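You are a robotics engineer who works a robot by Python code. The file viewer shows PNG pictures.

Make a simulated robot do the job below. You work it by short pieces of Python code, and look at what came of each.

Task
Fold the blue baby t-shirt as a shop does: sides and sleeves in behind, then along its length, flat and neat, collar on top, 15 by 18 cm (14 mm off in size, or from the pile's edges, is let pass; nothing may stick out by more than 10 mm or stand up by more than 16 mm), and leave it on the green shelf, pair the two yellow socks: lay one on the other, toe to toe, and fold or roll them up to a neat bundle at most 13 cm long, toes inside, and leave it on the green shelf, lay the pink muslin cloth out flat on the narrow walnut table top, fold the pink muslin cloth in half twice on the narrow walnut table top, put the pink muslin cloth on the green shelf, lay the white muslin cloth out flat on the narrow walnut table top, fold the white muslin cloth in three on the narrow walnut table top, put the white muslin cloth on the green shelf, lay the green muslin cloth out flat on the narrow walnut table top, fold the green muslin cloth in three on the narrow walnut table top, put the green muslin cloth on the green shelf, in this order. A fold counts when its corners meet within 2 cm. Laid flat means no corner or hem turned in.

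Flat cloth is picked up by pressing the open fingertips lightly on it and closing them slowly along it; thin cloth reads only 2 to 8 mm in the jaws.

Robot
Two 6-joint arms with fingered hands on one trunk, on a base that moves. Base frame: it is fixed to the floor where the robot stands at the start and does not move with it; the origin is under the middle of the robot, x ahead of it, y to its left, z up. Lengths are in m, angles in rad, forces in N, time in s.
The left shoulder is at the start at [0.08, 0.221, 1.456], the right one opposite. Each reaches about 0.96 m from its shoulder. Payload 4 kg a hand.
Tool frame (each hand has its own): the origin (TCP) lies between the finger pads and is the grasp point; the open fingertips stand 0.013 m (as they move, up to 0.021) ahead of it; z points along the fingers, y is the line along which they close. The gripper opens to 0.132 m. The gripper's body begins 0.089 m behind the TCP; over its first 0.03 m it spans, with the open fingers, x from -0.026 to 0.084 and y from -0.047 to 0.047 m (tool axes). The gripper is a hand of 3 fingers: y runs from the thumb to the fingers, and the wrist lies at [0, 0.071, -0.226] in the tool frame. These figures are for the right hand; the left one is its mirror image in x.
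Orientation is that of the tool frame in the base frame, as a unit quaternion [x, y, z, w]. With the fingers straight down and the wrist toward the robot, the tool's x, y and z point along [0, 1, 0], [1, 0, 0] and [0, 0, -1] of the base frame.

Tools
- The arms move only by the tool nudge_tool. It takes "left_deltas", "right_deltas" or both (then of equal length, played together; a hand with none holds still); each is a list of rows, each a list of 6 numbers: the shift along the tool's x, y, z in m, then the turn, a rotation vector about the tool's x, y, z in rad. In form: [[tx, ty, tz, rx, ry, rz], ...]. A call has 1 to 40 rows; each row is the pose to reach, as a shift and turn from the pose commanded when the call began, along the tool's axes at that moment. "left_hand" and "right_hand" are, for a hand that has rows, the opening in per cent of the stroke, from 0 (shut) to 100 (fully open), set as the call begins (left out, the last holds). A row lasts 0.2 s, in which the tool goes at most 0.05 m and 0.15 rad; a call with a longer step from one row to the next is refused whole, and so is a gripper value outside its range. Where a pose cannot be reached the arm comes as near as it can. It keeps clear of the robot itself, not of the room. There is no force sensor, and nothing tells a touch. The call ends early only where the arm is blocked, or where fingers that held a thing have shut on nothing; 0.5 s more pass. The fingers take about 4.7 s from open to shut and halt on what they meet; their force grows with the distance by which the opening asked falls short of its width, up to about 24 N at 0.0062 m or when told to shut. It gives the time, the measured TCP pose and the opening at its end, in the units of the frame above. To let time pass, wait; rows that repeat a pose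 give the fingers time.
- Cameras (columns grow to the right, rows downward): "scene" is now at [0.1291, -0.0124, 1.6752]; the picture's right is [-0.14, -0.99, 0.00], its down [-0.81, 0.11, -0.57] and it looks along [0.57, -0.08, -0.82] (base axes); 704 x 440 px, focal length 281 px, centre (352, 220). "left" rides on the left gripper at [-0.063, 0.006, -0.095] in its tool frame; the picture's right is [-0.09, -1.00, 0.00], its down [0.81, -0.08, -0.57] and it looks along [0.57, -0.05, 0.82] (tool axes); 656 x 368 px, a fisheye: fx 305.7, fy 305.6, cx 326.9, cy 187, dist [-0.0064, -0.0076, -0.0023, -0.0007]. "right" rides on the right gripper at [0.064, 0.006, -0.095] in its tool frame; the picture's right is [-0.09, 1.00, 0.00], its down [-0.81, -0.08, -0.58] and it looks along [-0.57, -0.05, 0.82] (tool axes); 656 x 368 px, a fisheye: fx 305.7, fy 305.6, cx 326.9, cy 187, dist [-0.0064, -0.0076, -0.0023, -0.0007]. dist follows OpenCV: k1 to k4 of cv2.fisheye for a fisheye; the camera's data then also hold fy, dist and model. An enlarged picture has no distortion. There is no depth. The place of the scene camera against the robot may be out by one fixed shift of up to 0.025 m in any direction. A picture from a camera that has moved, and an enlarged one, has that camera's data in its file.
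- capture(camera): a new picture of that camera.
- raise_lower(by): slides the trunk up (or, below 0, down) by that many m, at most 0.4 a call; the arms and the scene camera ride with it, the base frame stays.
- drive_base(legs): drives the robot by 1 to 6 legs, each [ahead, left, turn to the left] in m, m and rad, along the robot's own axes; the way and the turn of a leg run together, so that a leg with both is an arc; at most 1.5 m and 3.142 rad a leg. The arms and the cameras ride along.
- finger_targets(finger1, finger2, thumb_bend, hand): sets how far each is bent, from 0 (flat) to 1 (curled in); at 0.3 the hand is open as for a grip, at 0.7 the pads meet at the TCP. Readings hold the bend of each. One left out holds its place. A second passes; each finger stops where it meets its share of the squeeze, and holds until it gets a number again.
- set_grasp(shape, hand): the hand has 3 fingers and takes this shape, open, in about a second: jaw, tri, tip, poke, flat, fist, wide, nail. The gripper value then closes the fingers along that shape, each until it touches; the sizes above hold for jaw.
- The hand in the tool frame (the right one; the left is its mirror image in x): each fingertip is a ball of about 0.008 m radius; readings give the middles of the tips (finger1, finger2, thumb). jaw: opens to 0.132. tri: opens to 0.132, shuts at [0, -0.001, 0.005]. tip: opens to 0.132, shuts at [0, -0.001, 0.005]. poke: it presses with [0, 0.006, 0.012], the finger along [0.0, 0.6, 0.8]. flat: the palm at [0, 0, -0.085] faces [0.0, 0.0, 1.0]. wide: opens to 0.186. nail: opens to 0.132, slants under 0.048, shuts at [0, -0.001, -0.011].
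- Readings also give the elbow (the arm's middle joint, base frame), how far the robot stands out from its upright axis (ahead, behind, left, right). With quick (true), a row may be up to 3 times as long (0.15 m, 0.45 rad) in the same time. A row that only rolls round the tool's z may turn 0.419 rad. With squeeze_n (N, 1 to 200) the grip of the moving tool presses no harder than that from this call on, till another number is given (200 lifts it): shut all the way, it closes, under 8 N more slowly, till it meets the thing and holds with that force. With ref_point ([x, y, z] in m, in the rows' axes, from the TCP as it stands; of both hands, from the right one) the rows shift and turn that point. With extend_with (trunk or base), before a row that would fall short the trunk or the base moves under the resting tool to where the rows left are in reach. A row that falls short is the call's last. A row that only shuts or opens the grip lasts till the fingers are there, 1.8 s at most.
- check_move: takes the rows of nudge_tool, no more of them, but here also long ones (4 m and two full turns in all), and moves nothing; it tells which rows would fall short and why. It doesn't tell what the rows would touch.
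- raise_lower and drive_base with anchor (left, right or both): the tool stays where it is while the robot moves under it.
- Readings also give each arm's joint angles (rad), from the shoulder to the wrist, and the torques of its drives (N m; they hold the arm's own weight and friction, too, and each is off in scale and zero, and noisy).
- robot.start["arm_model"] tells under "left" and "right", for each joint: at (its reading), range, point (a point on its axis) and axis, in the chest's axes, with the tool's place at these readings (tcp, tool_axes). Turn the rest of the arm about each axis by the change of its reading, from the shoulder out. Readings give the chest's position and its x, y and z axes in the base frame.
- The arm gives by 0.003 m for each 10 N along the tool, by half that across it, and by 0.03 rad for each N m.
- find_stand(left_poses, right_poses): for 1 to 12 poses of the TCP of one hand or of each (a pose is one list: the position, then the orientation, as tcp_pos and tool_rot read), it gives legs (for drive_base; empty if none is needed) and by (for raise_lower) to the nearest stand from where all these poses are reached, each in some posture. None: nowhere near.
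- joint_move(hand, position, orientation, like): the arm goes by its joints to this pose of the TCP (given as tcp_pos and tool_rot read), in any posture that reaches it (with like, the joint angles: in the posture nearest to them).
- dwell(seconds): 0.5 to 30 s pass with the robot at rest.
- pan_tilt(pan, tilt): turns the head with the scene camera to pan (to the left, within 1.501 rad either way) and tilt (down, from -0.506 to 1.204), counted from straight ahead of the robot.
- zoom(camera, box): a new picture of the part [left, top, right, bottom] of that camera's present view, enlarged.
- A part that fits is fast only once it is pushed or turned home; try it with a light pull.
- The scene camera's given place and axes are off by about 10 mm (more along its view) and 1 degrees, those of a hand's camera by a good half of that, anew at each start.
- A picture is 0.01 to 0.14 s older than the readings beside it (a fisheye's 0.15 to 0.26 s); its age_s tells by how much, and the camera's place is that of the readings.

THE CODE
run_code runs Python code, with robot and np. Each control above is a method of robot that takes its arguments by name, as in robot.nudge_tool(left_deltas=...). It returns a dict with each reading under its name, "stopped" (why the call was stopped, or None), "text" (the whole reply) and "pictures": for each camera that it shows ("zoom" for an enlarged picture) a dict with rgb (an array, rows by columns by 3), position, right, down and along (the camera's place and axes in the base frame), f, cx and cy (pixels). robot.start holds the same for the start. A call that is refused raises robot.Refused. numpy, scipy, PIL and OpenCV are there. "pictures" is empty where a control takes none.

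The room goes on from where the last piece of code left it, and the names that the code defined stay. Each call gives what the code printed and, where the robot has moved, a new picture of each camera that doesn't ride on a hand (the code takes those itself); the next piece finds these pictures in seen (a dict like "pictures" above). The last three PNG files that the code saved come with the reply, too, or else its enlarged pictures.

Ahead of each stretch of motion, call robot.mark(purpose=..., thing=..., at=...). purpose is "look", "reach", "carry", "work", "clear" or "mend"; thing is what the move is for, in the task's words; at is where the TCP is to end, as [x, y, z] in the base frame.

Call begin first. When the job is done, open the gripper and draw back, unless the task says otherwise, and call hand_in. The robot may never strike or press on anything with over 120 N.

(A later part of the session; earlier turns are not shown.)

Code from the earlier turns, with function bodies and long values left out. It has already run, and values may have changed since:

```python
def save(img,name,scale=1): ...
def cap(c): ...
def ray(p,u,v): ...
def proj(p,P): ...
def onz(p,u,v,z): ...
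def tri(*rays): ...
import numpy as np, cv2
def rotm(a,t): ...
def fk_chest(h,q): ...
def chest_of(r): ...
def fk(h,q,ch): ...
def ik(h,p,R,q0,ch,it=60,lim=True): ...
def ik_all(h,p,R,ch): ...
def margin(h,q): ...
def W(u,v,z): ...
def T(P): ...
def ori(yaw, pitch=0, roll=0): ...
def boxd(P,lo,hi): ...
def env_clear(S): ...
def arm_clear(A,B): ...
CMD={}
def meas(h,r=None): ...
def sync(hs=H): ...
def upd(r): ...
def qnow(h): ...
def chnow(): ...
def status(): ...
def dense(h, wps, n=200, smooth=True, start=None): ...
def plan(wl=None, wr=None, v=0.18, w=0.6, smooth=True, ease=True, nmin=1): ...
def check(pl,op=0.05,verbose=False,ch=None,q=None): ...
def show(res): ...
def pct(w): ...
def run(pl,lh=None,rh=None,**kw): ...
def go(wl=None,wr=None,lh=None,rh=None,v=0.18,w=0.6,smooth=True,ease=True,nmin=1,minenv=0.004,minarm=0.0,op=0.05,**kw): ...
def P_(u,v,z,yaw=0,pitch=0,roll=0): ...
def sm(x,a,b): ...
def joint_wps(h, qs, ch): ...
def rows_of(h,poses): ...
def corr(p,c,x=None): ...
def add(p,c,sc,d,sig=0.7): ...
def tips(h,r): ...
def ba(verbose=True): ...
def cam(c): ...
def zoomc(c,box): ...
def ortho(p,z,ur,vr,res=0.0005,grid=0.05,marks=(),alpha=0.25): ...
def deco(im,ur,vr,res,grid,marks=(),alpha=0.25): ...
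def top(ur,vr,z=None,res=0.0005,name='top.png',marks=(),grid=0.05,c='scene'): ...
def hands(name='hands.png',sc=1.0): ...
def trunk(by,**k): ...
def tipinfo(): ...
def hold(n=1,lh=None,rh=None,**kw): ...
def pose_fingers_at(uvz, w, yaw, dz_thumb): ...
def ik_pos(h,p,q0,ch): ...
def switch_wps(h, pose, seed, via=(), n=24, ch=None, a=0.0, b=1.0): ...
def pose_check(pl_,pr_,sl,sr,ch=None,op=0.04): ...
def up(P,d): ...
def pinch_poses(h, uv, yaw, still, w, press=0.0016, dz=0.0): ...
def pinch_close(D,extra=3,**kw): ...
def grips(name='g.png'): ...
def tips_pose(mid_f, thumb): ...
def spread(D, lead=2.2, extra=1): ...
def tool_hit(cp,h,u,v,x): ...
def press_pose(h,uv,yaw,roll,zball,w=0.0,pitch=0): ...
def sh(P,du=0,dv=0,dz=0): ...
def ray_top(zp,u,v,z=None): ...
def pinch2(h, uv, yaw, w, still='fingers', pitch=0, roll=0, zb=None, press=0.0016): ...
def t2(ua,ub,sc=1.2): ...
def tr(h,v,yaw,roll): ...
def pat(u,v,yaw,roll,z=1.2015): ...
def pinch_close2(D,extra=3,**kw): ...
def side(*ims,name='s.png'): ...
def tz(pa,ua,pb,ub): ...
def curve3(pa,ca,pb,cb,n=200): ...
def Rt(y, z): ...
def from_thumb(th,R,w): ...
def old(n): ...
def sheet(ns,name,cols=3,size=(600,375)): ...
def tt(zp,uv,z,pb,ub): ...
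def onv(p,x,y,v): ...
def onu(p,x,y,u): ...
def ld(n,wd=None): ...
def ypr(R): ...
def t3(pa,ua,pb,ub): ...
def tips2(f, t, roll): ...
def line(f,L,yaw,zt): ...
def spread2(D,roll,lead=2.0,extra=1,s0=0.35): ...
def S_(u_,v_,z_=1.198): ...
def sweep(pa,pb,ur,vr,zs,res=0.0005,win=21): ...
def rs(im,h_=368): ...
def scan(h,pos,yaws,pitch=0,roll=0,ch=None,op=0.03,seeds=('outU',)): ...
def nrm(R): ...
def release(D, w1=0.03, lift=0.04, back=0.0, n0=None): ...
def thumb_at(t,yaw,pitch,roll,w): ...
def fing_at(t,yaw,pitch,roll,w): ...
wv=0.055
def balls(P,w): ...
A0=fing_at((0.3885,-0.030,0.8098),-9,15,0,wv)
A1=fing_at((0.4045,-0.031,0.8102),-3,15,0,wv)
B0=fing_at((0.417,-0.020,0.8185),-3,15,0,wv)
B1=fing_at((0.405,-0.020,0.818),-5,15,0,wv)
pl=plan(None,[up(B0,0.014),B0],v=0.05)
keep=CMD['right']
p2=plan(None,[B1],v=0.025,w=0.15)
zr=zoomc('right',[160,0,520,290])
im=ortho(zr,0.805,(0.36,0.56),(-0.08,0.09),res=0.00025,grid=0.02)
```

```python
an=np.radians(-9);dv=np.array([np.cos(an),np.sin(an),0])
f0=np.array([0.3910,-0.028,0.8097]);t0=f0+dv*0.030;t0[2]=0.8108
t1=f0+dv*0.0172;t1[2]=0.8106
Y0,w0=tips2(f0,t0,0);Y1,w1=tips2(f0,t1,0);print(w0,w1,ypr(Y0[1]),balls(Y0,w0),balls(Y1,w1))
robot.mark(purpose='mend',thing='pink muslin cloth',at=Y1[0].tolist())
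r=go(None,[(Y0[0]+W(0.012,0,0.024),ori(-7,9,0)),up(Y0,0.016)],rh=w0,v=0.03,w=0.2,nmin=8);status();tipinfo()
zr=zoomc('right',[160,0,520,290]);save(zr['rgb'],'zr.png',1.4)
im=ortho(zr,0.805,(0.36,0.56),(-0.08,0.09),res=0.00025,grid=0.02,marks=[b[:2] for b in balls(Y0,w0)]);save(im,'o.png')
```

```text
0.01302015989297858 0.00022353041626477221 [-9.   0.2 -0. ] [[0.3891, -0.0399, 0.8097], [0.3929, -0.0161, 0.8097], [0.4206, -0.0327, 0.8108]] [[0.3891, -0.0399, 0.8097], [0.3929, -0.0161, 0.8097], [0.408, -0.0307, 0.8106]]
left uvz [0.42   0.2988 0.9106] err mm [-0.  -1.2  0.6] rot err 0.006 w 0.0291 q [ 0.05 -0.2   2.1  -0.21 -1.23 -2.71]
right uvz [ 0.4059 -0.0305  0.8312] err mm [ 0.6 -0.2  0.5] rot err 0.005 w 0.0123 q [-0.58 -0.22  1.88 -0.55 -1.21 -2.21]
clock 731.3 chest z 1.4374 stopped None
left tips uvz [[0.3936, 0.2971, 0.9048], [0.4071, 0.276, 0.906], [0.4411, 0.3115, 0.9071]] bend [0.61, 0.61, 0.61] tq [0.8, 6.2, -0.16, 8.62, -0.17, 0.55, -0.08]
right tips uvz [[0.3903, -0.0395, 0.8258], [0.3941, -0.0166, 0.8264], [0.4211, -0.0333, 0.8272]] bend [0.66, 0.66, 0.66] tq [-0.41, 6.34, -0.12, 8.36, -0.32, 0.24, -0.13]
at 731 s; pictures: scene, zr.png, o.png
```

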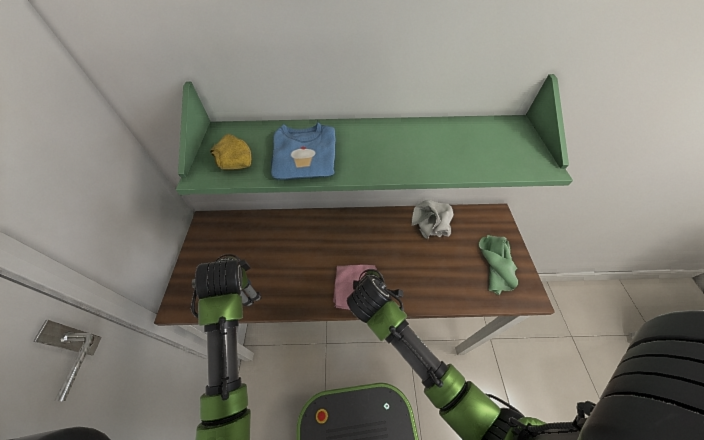

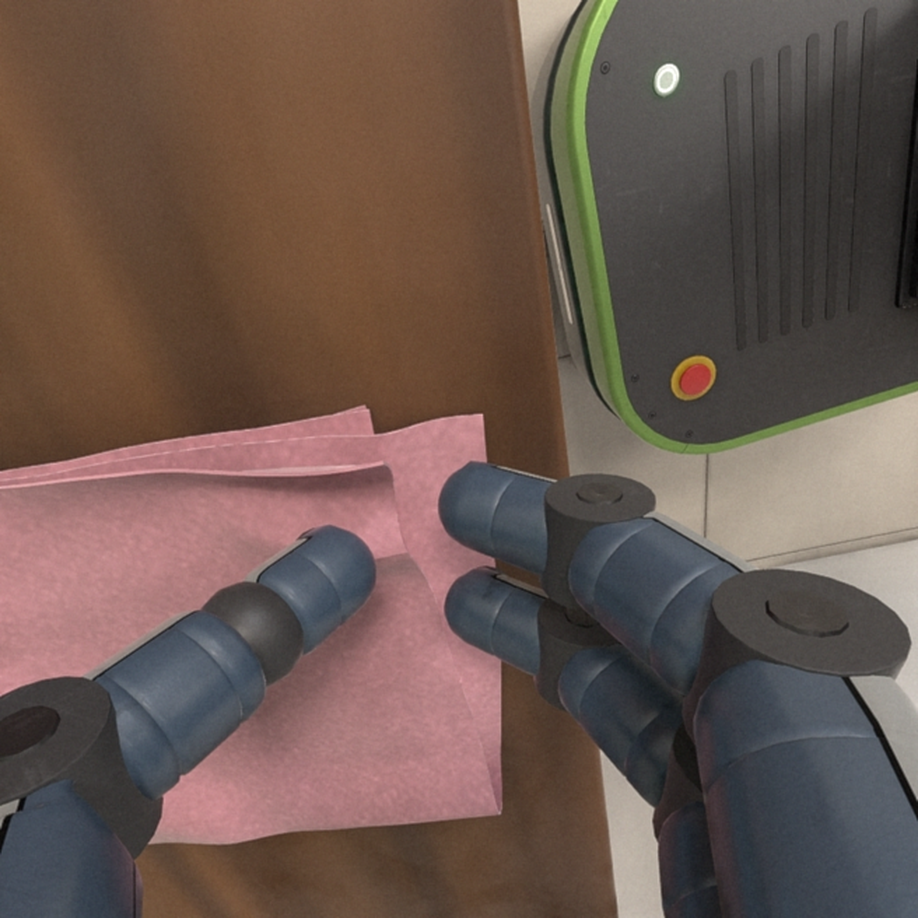

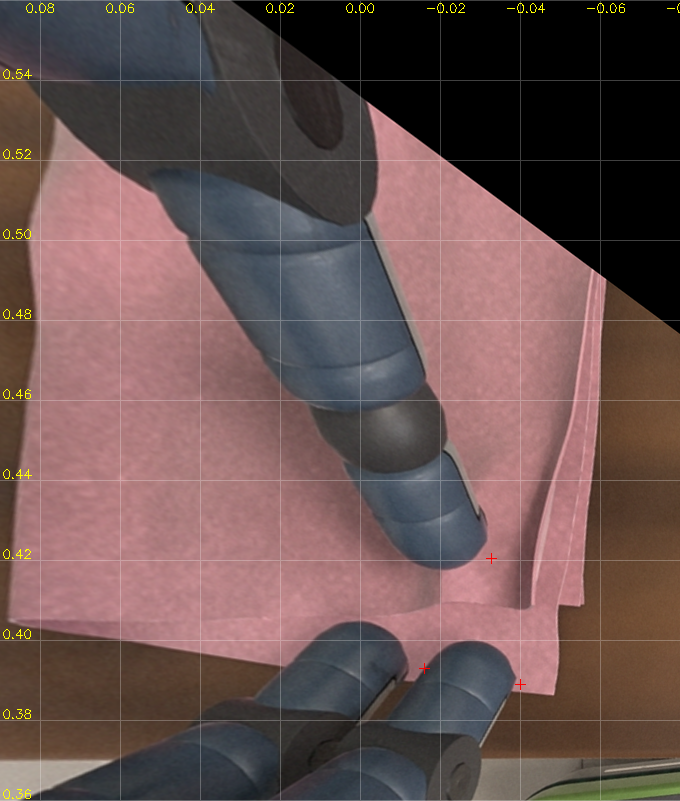

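```python
r=go(None,[Y0],v=0.035,nmin=3);tipinfo()
pl={'right':[(Y0[0]+(Y1[0]-Y0[0])*s,Y0[1]) for s in(0.7,1.0,1.0,1.0,1.0)]}
r=run(pl,None,0.001);status();tipinfo()
zr=zoomc('right',[140,0,500,290]);save(zr['rgb'],'zr.png',1.4)
im=ortho(zr,0.805,(0.36,0.56),(-0.08,0.09),res=0.00025,grid=0.02);save(im,'o.png')
```

```text
left tips uvz [[0.3935, 0.2972, 0.9049], [0.407, 0.2761, 0.9061], [0.441, 0.3116, 0.9072]] bend [0.61, 0.61, 0.61] tq [0.94, 5.23, -0.23, 8.59, -0.19, 0.62, -0.07]
right tips uvz [[0.3907, -0.0394, 0.8116], [0.3945, -0.0166, 0.8122], [0.4215, -0.0333, 0.813]] bend [0.66, 0.66, 0.66] tq [-1.47, 5.04, -0.18, 7.15, -0.17, 0.17, -0.05]
left uvz [0.4198 0.2988 0.9106] err mm [-0.2 -1.2  0.6] rot err 0.006 w 0.0291 q [ 0.05 -0.2   2.1  -0.21 -1.23 -2.71]
right uvz [ 0.3995 -0.0297  0.8161] err mm [ 0.5 -0.4  1.4] rot err 0.005 w 0.0 q [-0.6  -0.23  1.85 -0.57 -1.18 -2.17]
clock 734.1 chest z 1.4373 stopped None
left tips uvz [[0.3934, 0.2971, 0.9048], [0.4069, 0.276, 0.906], [0.4409, 0.3115, 0.9071]] bend [0.61, 0.61, 0.61] tq [0.89, 5.84, -0.39, 9.28, -0.2, 0.46, -0.09]
right tips uvz [[0.3972, -0.0416, 0.8112], [0.4024, -0.0176, 0.8109], [0.4004, -0.03, 0.814]] bend [0.73, 0.73, 0.7] tq [-0.43, 4.97, -0.4, 7.83, -0.41, 0.18, -0.15]
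at 734 s; pictures: scene, zr.png, o.png
```

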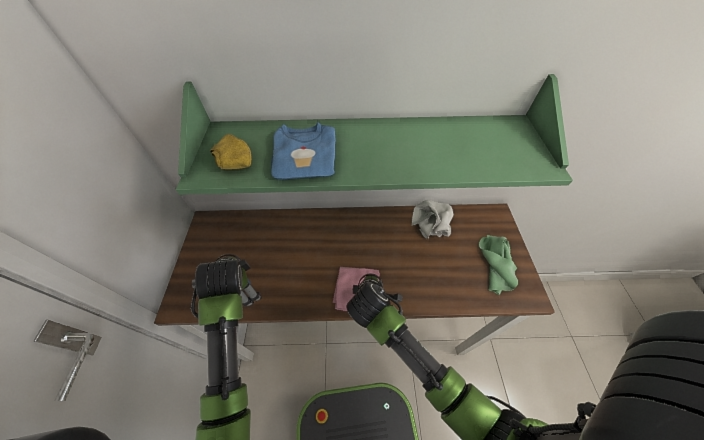

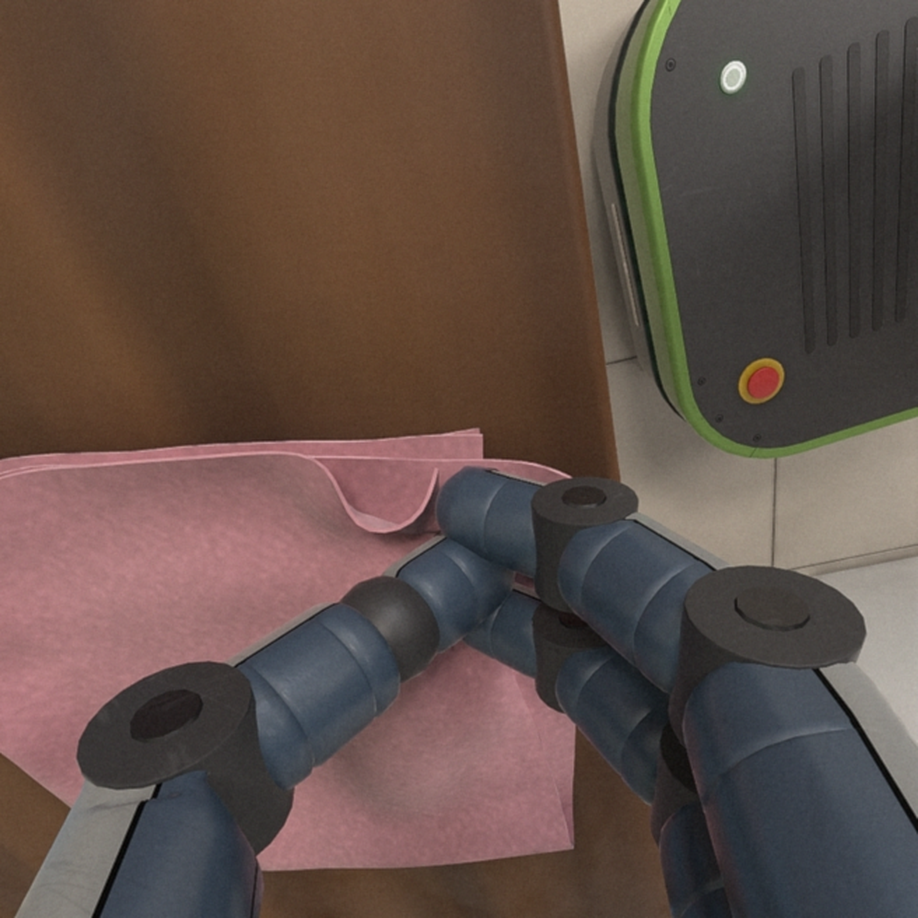

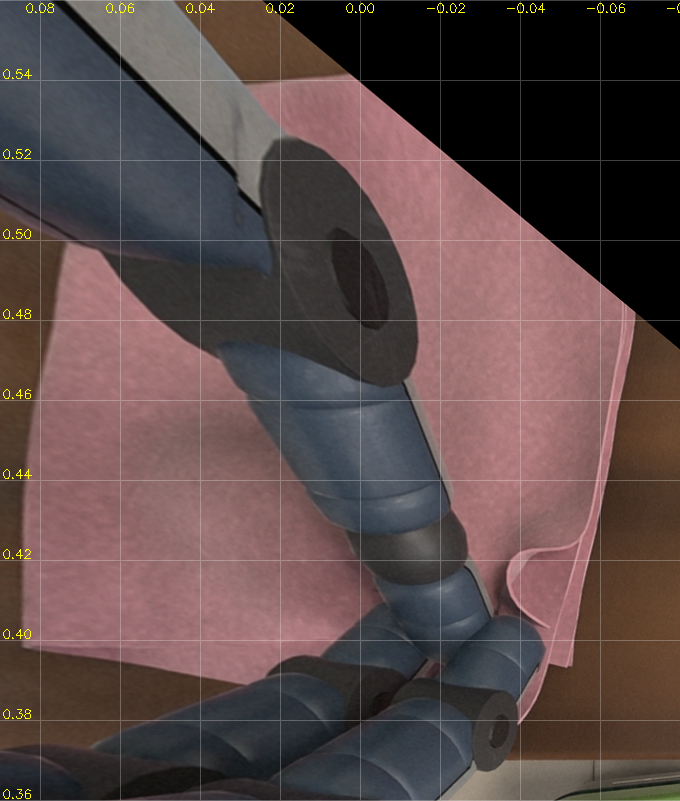

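```python
robot.mark(purpose='clear',thing='pink muslin cloth',at=W(0.41,-0.04,0.87).tolist())
p0,R0=CMD['right']
pl={'right':[(p0+W(0,0,dz),R0) for dz in(0.004,0.006,0.007,0.009,0.015)]};keep=CMD['right'];CMD['right']=pl['right'][-1]
p2=plan(None,[P_(0.405,-0.045,0.872,-6,12,0)],v=0.08,w=0.4);CMD['right']=keep;pl['right']+=p2['right']
show(check(pl,0.04));r=run(pl,None,0.04);status()
zr=zoomc('right',[140,20,500,310]);save(zr['rgb'],'zr.png',1.4)
im=ortho(zr,0.805,(0.35,0.55),(-0.09,0.09),res=0.00025,grid=0.02);save(im,'o.png')
```

```text
{'ik': 0, 'mar': (0.53, 'right', 9, [-0.64, -0.34, 2.04, -0.71, -1.11, -2.15]), 'env': (0.021, 'fing', 'table', 'right', 0), 'arm': (0.193, 'fore', 'wrist', 4), 'jump': 0.05, 'N': 10} {'left': [0.05, -0.2, 2.1, -0.21, -1.23, -2.71], 'right': [-0.64, -0.34, 2.04, -0.71, -1.11, -2.15]}
left uvz [0.42   0.2988 0.9107] err mm [-0.  -1.2  0.7] rot err 0.006 w 0.0291 q [ 0.05 -0.2   2.1  -0.21 -1.23 -2.71]
right uvz [ 0.4055 -0.0454  0.8725] err mm [ 0.5 -0.4  0.5] rot err 0.006 w 0.04 q [-0.65 -0.34  2.05 -0.72 -1.12 -2.14]
clock 736.8 chest z 1.4374 stopped None
at 737 s; pictures: scene, zr.png, o.png
```

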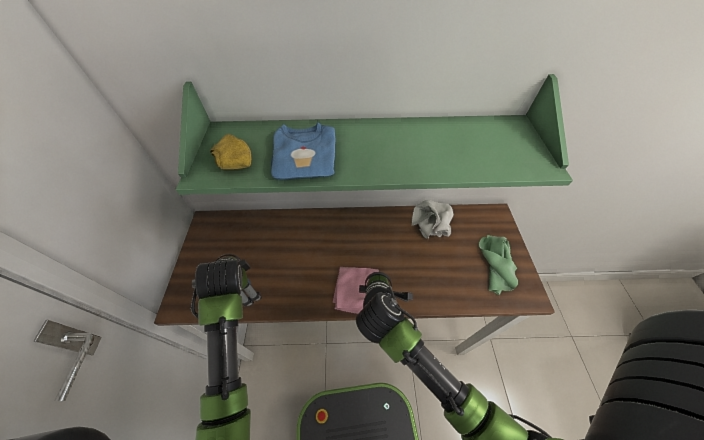

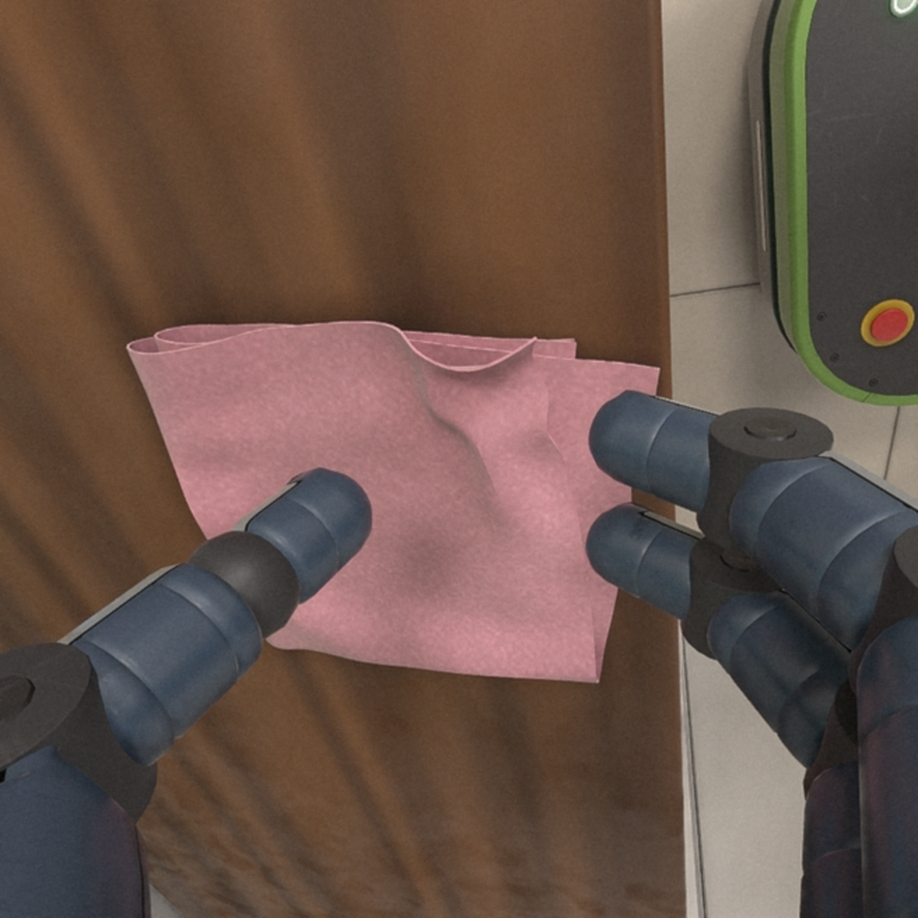

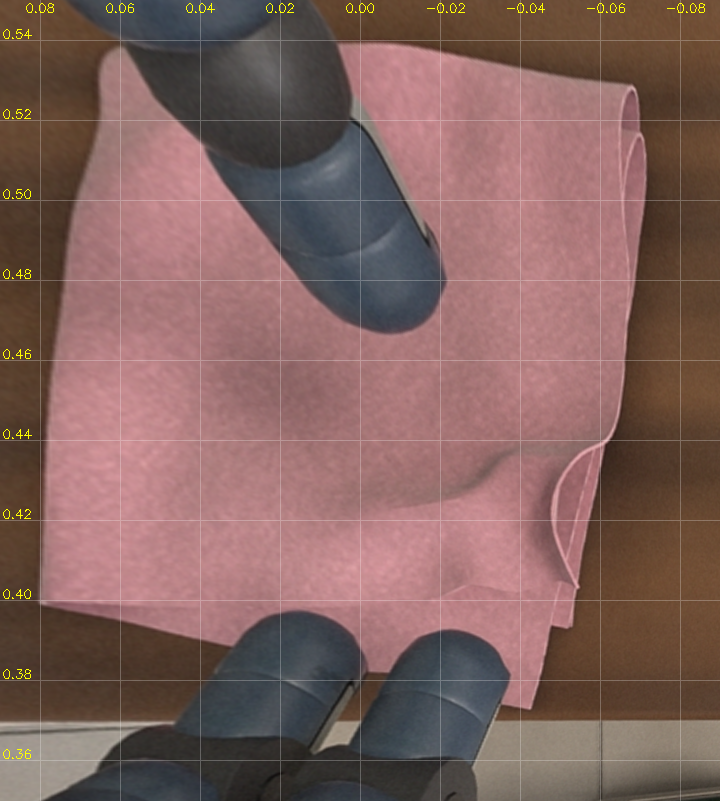

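```python
zl=zoomc('left',[190,240,310,340]);save(zl['rgb'],'zl.png',1.4)
zs=zoomc('scene',[325,258,395,320]);im=ortho(zs,0.805,(0.35,0.55),(-0.09,0.09),res=0.00025,grid=0.02);save(im,'o.png')
zr2=zoomc('right',[270,90,420,200]);save(zr2['rgb'],'zr.png',1.4)
print(T(zr2['position']),T(zl['position']),T(zs['position']))
```

```text
[ 0.3743 -0.1033  0.9572] [0.3763 0.3518 1.0017] [0.1294 0.0228 1.6595]
at 737 s; pictures: zl.png, o.png, zr.png
```

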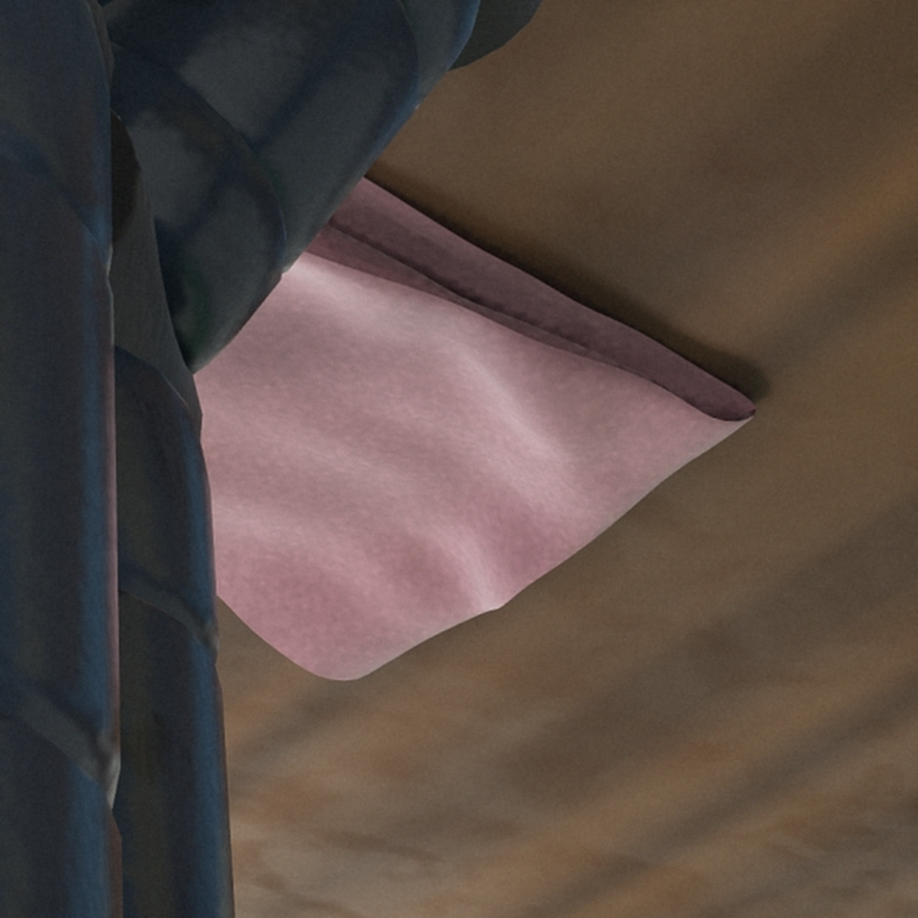

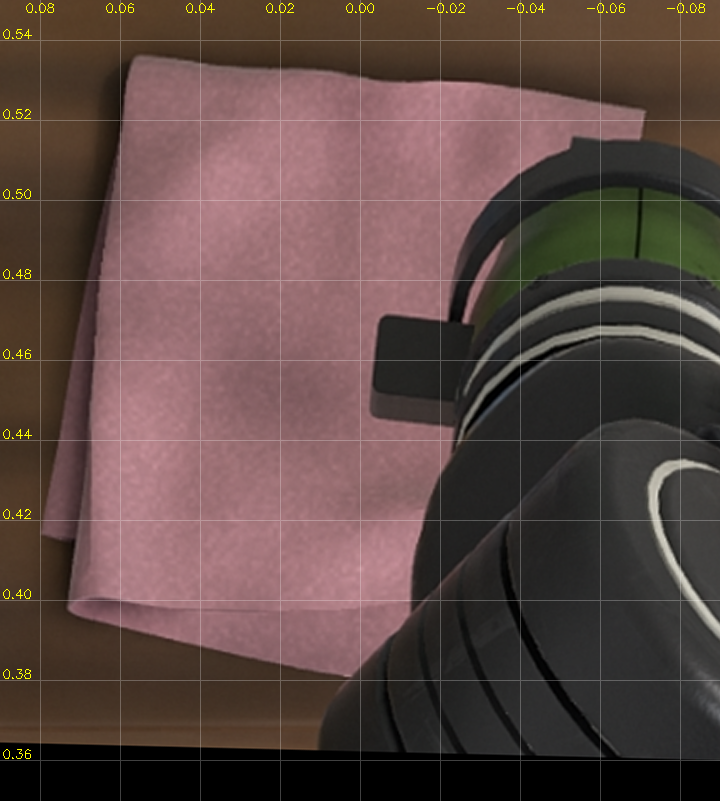

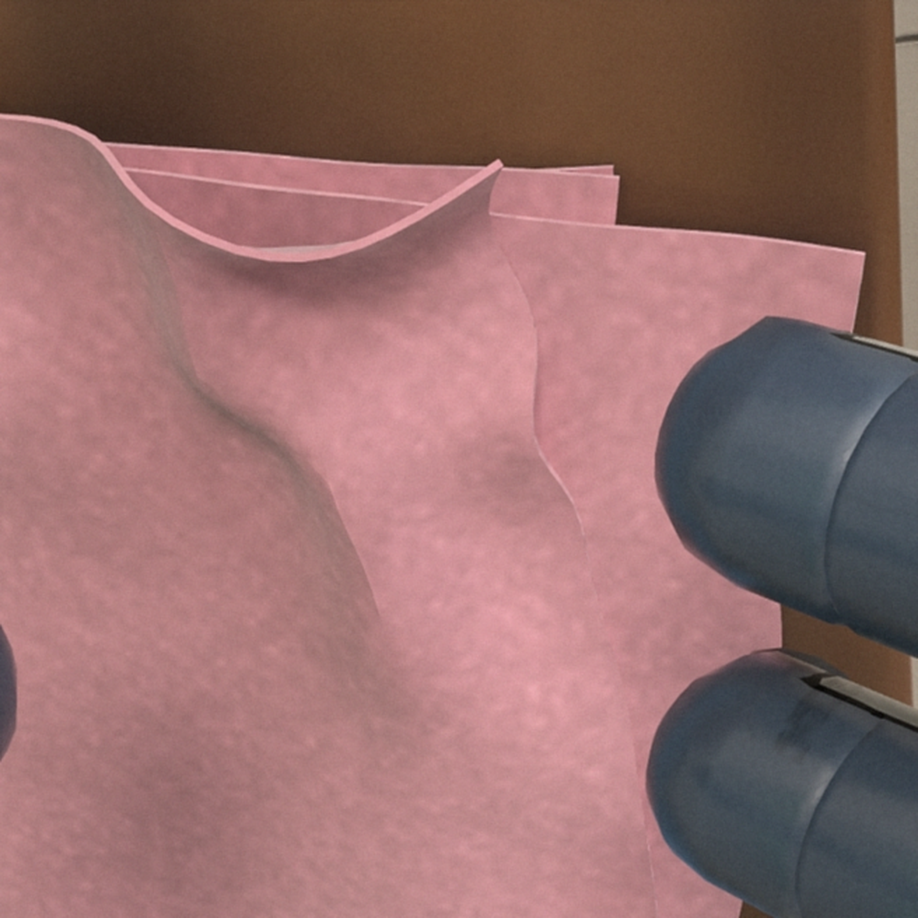

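```python
PH=P_(0.4225,-0.041,0.8207,-6,0,0);print(balls(PH,0.028))
ql=qnow('left');qr=qnow('right')
for rp,rr in((-15,0),(-25,0),(-25,8),(-30,12)):
    PR=P_(0.424,-0.043,0.842,-6,rp,rr)
    for lp,lr,ly in((25,-25,5),(30,-30,0),(40,-30,0),(35,-35,10),(20,-35,10)):
        for tt in((0.396,-0.012,0.8098),):
            PL=thumb_at(tt,ly,lp,lr,0.02)
            print(rp,rr,lp,lr,ly,end=' ');pose_check(PL,PR,ql,qr,op=0.02)
print(balls(PL,0.02))
```

```text
[[0.3994, -0.0506, 0.8157], [0.4019, -0.0268, 0.8157], [0.4454, -0.0434, 0.8167]]
-15 0 25 -25 5 [-0.83 -0.36  1.72 -1.1  -0.43 -1.45] 0.0 [-0.4  -0.06  1.79 -0.27 -1.39 -2.53] 0.0 (0.014, 'fing', 'table') (0.04, 'thumb', 'table') (0.014, 'thumb', 'fing')
-15 0 30 -30 0 [-0.76 -0.39  1.65 -1.75 -0.24 -0.86] 0.0 [-0.4  -0.06  1.79 -0.27 -1.39 -2.53] 0.0 (0.011, 'fing', 'table') (0.04, 'thumb', 'table') (0.016, 'thumb', 'fing')
-15 0 40 -30 0 [-0.82 -0.39  1.54 -2.33 -0.44 -0.34] 0.0 [-0.4  -0.06  1.79 -0.27 -1.39 -2.53] 0.0 (0.007, 'fing', 'table') (0.04, 'thumb', 'table') (0.018, 'thumb', 'fing')
-15 0 35 -35 10 [-0.77 -0.39  1.6  -2.03 -0.32 -0.42] 0.0 [-0.4  -0.06  1.79 -0.27 -1.39 -2.53] 0.0 (0.012, 'fing', 'table') (0.04, 'thumb', 'table') (0.024, 'thumb', 'fing')
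-15 0 20 -35 10 [-0.67 -0.37  1.72 -0.56 -0.28 -1.81] 0.0 [-0.4  -0.06  1.79 -0.27 -1.39 -2.53] 0.0 (0.015, 'fing', 'table') (0.04, 'thumb', 'table') (0.025, 'thumb', 'fing')
-25 0 25 -25 5 [-0.83 -0.36  1.72 -1.1  -0.43 -1.45] 0.0 [-0.35  0.03  1.68 -0.17 -1.51 -2.6 ] 0.0 (0.014, 'fing', 'table') (0.034, 'thumb', 'table') (0.015, 'thumb', 'fing')
-25 0 30 -30 0 [-0.76 -0.39  1.65 -1.75 -0.24 -0.86] 0.0 [-0.35  0.03  1.68 -0.17 -1.51 -2.6 ] 0.0 (0.011, 'fing', 'table') (0.034, 'thumb', 'table') (0.018, 'thumb', 'fing')
-25 0 40 -30 0 [-0.82 -0.39  1.54 -2.33 -0.44 -0.34] 0.0 [-0.35  0.03  1.68 -0.17 -1.51 -2.6 ] 0.0 (0.007, 'fing', 'table') (0.034, 'thumb', 'table') (0.02, 'thumb', 'fing')
-25 0 35 -35 10 [-0.77 -0.39  1.6  -2.03 -0.32 -0.42] 0.0 [-0.35  0.03  1.68 -0.17 -1.51 -2.6 ] 0.0 (0.012, 'fing', 'table') (0.034, 'thumb', 'table') (0.026, 'thumb', 'fing')
-25 0 20 -35 10 [-0.67 -0.37  1.72 -0.56 -0.28 -1.81] 0.0 [-0.35  0.03  1.68 -0.17 -1.51 -2.6 ] 0.0 (0.015, 'fing', 'table') (0.034, 'thumb', 'table') (0.025, 'thumb', 'fing')
-25 8 25 -25 5 [-0.83 -0.36  1.72 -1.1  -0.43 -1.45] 0.0 [-0.28 -0.    1.72 -0.06 -1.46 -2.59] 0.0 (0.014, 'fing', 'table') (0.033, 'thumb', 'table') (0.018, 'thumb', 'fing')
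-25 8 30 -30 0 [-0.76 -0.39  1.65 -1.75 -0.24 -0.86] 0.0 [-0.28 -0.    1.72 -0.06 -1.46 -2.59] 0.0 (0.011, 'fing', 'table') (0.033, 'thumb', 'table') (0.02, 'thumb', 'fing')
-25 8 40 -30 0 [-0.82 -0.39  1.54 -2.33 -0.44 -0.34] 0.0 [-0.28 -0.    1.72 -0.06 -1.46 -2.59] 0.0 (0.007, 'fing', 'table') (0.033, 'thumb', 'table') (0.023, 'thumb', 'fing')
-25 8 35 -35 10 [-0.77 -0.39  1.6  -2.03 -0.32 -0.42] 0.0 [-0.28 -0.    1.72 -0.06 -1.46 -2.59] 0.0 (0.012, 'fing', 'table') (0.033, 'thumb', 'table') (0.029, 'thumb', 'fing')
-25 8 20 -35 10 [-0.67 -0.37  1.72 -0.56 -0.28 -1.81] 0.0 [-0.28 -0.    1.72 -0.06 -1.46 -2.59] 0.0 (0.015, 'fing', 'table') (0.033, 'thumb', 'table') (0.028, 'thumb', 'fing')
-30 12 25 -25 5 [-0.83 -0.36  1.72 -1.1  -0.43 -1.45] 0.0 [-0.22  0.03  1.66  0.03 -1.5  -2.6 ] 0.0 (0.014, 'fing', 'table') (0.03, 'thumb', 'table') (0.02, 'thumb', 'fing')
-30 12 30 -30 0 [-0.76 -0.39  1.65 -1.75 -0.24 -0.86] 0.0 [-0.22  0.03  1.66  0.03 -1.5  -2.6 ] 0.0 (0.011, 'fing', 'table') (0.03, 'thumb', 'table') (0.023, 'thumb', 'fing')
-30 12 40 -30 0 [-0.82 -0.39  1.54 -2.33 -0.44 -0.34] 0.0 [-0.22  0.03  1.66  0.03 -1.5  -2.6 ] 0.0 (0.007, 'fing', 'table') (0.03, 'thumb', 'table') (0.026, 'thumb', 'fing')
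-30 12 35 -35 10 [-0.77 -0.39  1.6  -2.03 -0.32 -0.42] 0.0 [-0.22  0.03  1.66  0.03 -1.5  -2.6 ] 0.0 (0.012, 'fing', 'table') (0.03, 'thumb', 'table') (0.031, 'thumb', 'fing')
-30 12 20 -35 10 [-0.67 -0.37  1.72 -0.56 -0.28 -1.81] 0.0 [-0.22  0.03  1.66  0.03 -1.5  -2.6 ] 0.0 (0.015, 'fing', 'table') (0.03, 'thumb', 'table') (0.03, 'thumb', 'fing')
[[0.3604, -0.0275, 0.8071], [0.3611, -0.0082, 0.7929], [0.396, -0.012, 0.8098]]
at 737 s; pictures: none, as the robot has not moved
```

```python
PR=P_(0.424,-0.043,0.842,-6,-22,6)
for lp,lr,ly,w_ in((10,-25,10,0.04),(15,-28,10,0.04),(15,-25,15,0.045),(20,-25,12,0.04),(10,-30,15,0.04)):
    PL=thumb_at((0.396,-0.012,0.8098),ly,lp,lr,w_)
    print(lp,lr,ly,end=' ');pose_check(PL,PR,ql,qr,op=w_);print('   ',balls(PL,w_))
```

```text
10 -25 10 [-0.76 -0.3   1.8  -0.46 -0.68 -1.95] 0.0 [-0.31 -0.02  1.75 -0.11 -1.44 -2.58] 0.0 (0.018, 'thumb', 'table') (0.032, 'thumb', 'table') (0.021, 'thumb', 'fing')
    [[0.3413, -0.0321, 0.8086], [0.339, -0.0107, 0.798], [0.396, -0.012, 0.8098]]
15 -28 10 [-0.76 -0.34  1.78 -0.57 -0.54 -1.82] 0.0 [-0.31 -0.02  1.75 -0.11 -1.44 -2.58] 0.0 (0.018, 'thumb', 'table') (0.032, 'thumb', 'table') (0.022, 'thumb', 'fing')
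    [[0.3414, -0.0316, 0.8048], [0.3402, -0.0108, 0.793], [0.396, -0.012, 0.8098]]
15 -25 15 [-0.83 -0.32  1.79 -0.67 -0.69 -1.68] 0.0 [-0.31 -0.02  1.75 -0.11 -1.44 -2.58] 0.0 (0.018, 'thumb', 'table') (0.032, 'thumb', 'table') (0.021, 'thumb', 'fing')
    [[0.3384, -0.0375, 0.8055], [0.3349, -0.0165, 0.7944], [0.396, -0.012, 0.8098]]
20 -25 12 [-0.85 -0.35  1.76 -0.86 -0.59 -1.55] 0.0 [-0.31 -0.02  1.75 -0.11 -1.44 -2.58] 0.0 (0.018, 'thumb', 'table') (0.032, 'thumb', 'table') (0.019, 'thumb', 'fing')
    [[0.3429, -0.0338, 0.8001], [0.3416, -0.0125, 0.7891], [0.396, -0.012, 0.8098]]
10 -30 15 [-0.72 -0.31  1.8  -0.39 -0.65 -1.9 ] 0.0 [-0.31 -0.02  1.75 -0.11 -1.44 -2.58] 0.0 (0.017, 'thumb', 'table') (0.032, 'thumb', 'table') (0.026, 'thumb', 'fing')
    [[0.3427, -0.0353, 0.8129], [0.3386, -0.0152, 0.8004], [0.396, -0.012, 0.8098]]
at 737 s; pictures: none, as the robot has not moved
```

```python
robot.mark(purpose='mend',thing='pink muslin cloth',at=PH[0].tolist())
LS=thumb_at((0.392,0.085,0.845),14,10,-26,0.04)
wl=[P_(0.39,0.20,0.885,24,5,-12),LS];wr=[up(PH,0.032),up(PH,0.016)]
pl=plan(wl,wr,v=0.15);show(check(pl,0.04))
r=go(wl,wr,lh=0.04,rh=0.028,v=0.15,op=0.04);status()
a,b=hands(sc=1.2)
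zl=zoomc('left',[230,110,450,330]);zr=zoomc('right',[230,50,450,270]);side(zl['rgb'],zr['rgb'])
```

```text
{'ik': 0, 'mar': (0.29, 'left', 0, [0.05, -0.2, 2.09, -0.19, -1.22, -2.72]), 'env': (0.039, 'fing', 'table', 'right', 8), 'arm': (0.084, 'fing', 'fing', 9), 'jump': 0.09, 'N': 10} {'left': [-0.41, -0.44, 2.0, -0.05, -0.68, -2.43], 'right': [-0.51, -0.2, 1.88, -0.48, -1.16, -2.34]}
left uvz [0.3629 0.0793 0.8464] err mm [-0.3 -1.1 -0.3] rot err 0.008 w 0.0387 q [-0.43 -0.45  2.01 -0.08 -0.69 -2.4 ]
right uvz [ 0.4224 -0.0415  0.8369] err mm [-0.1 -0.5  0.2] rot err 0.007 w 0.0275 q [-0.51 -0.21  1.89 -0.49 -1.16 -2.34]
clock 739.6 chest z 1.4374 stopped None
at 740 s; pictures: scene, hands.png, s.png
```

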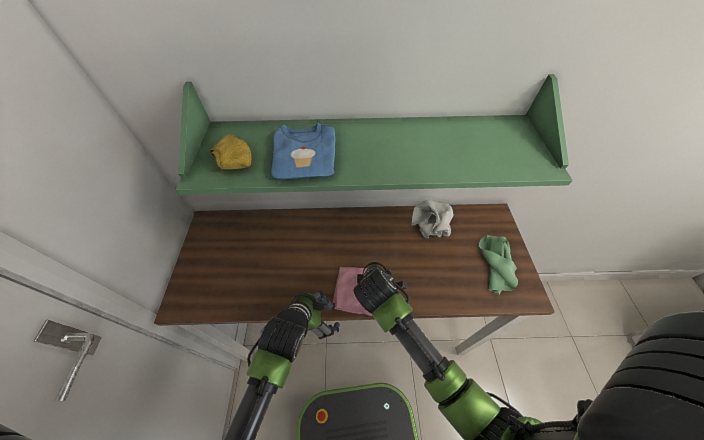

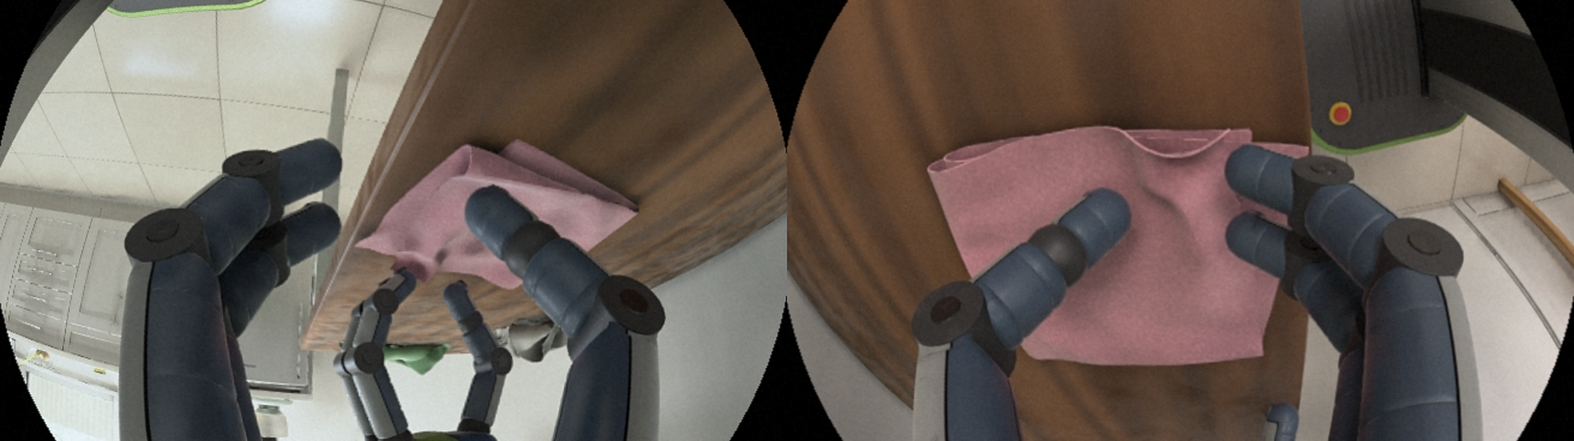

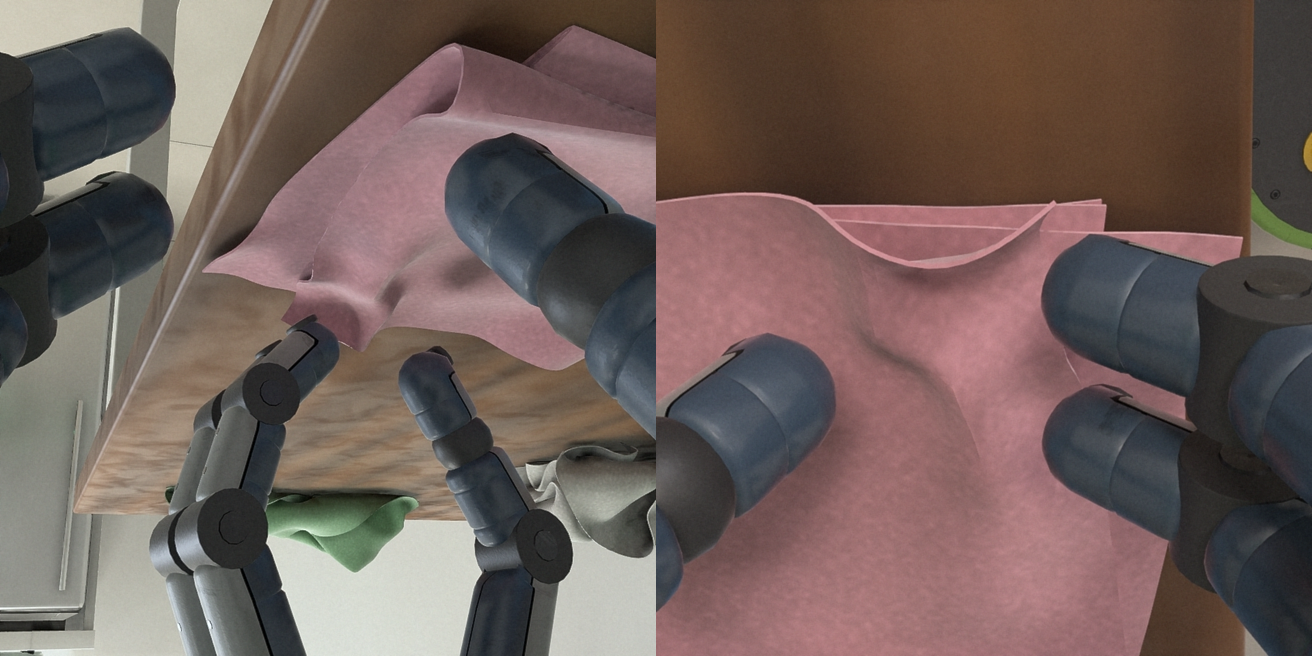

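```python
for nm,pa,pb in(('apex',(360,350),(262,265)),('L1 corner',(284,318),(397,203)),('L2 corner',(203,271),(586,237))):
    print(nm,t3(zl,pa,zr,pb))
zl2=zoomc('left',[290,110,450,250]);save(zl2['rgb'][::-1,::-1],'zl.png',1.6)
```

```text
apex (array([ 0.4241, -0.0537,  0.8211]), 1.8)
L1 corner (array([ 0.4018, -0.0561,  0.8117]), 0.3)
L2 corner (array([ 0.3724, -0.0419,  0.8046]), 0.4)
at 740 s; pictures: zl.png
```

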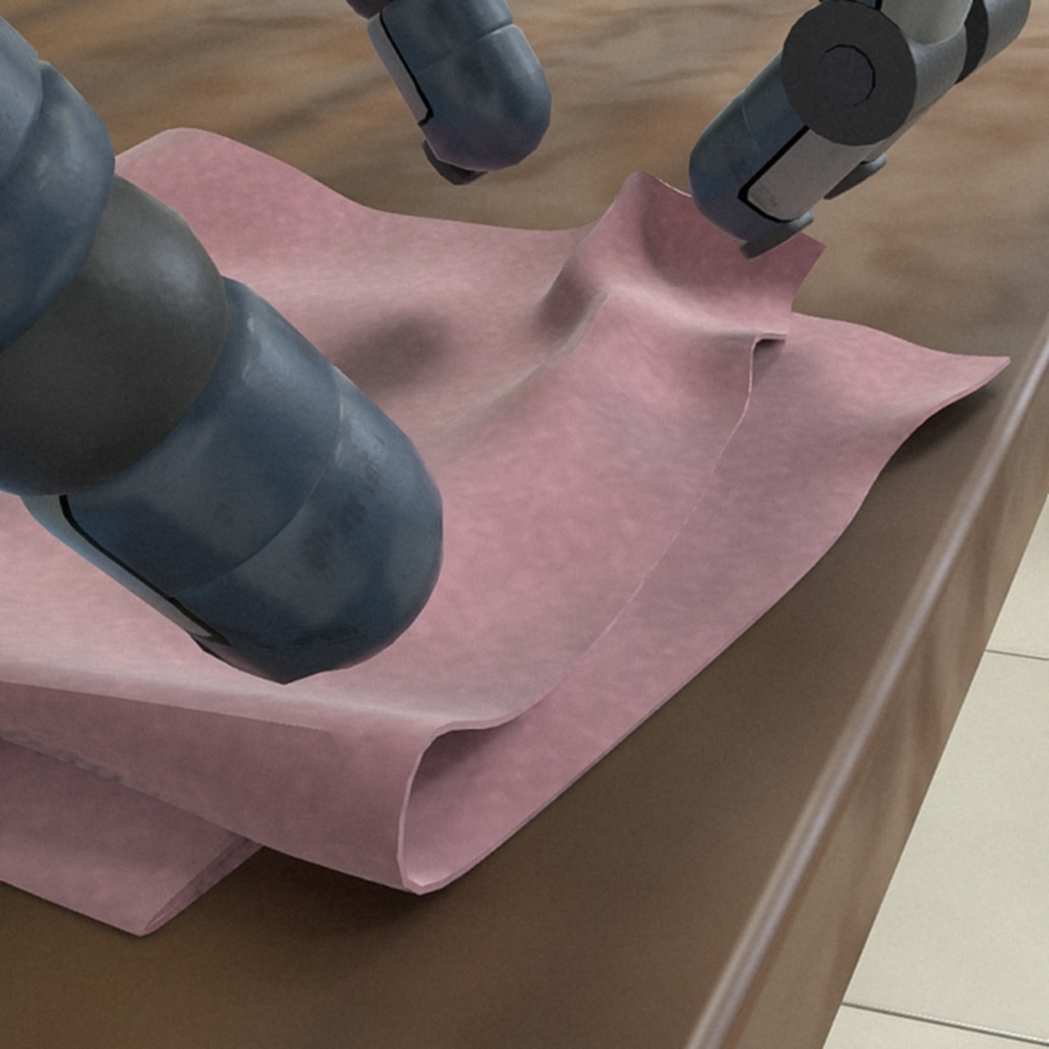

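```python
PH=P_(0.4228,-0.0435,0.8190,-6,-1,0);print(balls(PH,0.028))
r=go(None,[PH],v=0.04,nmin=3);tipinfo()
r=pinch_close({'right':(PH,PH)},extra=2);tipinfo()
r=go(None,[P_(0.4235,-0.0435,0.832,-6,-8,2)],v=0.04,w=0.3);status()
zl2=zoomc('left',[290,110,450,280]);zr=zoomc('right',[200,30,480,270]);side(zl2['rgb'][::-1,::-1],zr['rgb'])
```

```text
[[0.3996, -0.0531, 0.8144], [0.4021, -0.0293, 0.8144], [0.4456, -0.0459, 0.8146]]
left tips uvz [[0.3347, 0.0815, 0.8345], [0.3393, 0.0613, 0.846], [0.3921, 0.084, 0.8453]] bend [0.58, 0.58, 0.58] tq [0.76, 1.08, -0.22, 9.12, 0.01, 0.74, -0.01]
right tips uvz [[0.3981, -0.0528, 0.8144], [0.4029, -0.0302, 0.8154], [0.4451, -0.0462, 0.8155]] bend [0.61, 0.61, 0.62] tq [-0.76, 7.31, 0.16, 8.78, -0.32, 0.33, -0.18]
left tips uvz [[0.3347, 0.0815, 0.8345], [0.3393, 0.0613, 0.846], [0.3921, 0.084, 0.8453]] bend [0.58, 0.58, 0.58] tq [0.82, 1.11, -0.2, 9.12, -0.02, 0.72, -0.01]
right tips uvz [[0.4171, -0.0553, 0.8141], [0.4174, -0.0318, 0.8137], [0.4281, -0.0442, 0.814]] bend [0.71, 0.7, 0.7] tq [-0.64, 6.56, -0.18, 8.53, -0.45, 0.34, -0.11]
left uvz [0.3631 0.0794 0.8464] err mm [-0.1 -1.  -0.3] rot err 0.008 w 0.0387 q [-0.43 -0.45  2.01 -0.08 -0.69 -2.4 ]
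right uvz [ 0.424  -0.0444  0.8324] err mm [ 0.5 -0.9  0.4] rot err 0.002 w 0.0 q [-0.42 -0.15  1.84 -0.33 -1.24 -2.46]
clock 745.9 chest z 1.4374 stopped None
at 746 s; pictures: scene, s.png
```

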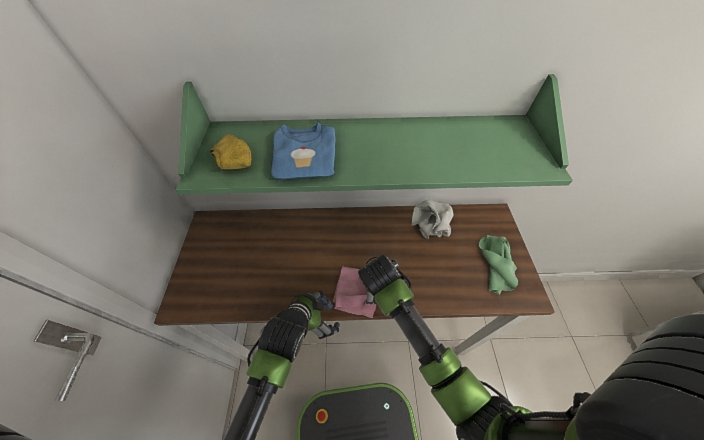

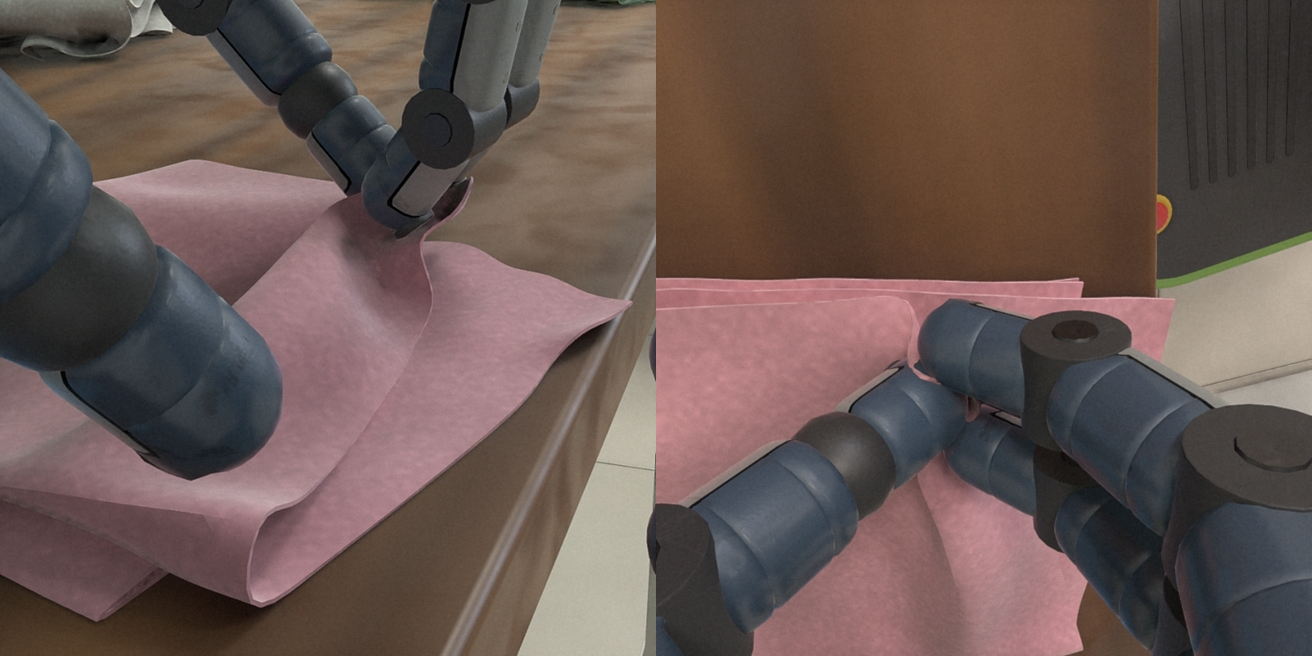

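```python
zs=zoomc('scene',[325,258,395,322]);im=ortho(zs,0.805,(0.35,0.55),(-0.09,0.09),res=0.0003,grid=0.02)
zr=zoomc('right',[140,20,500,310]);im2=ortho(zr,0.805,(0.35,0.55),(-0.09,0.09),res=0.0003,grid=0.02);side(im,im2)
```

```text
at 749 s; pictures: s.png
```

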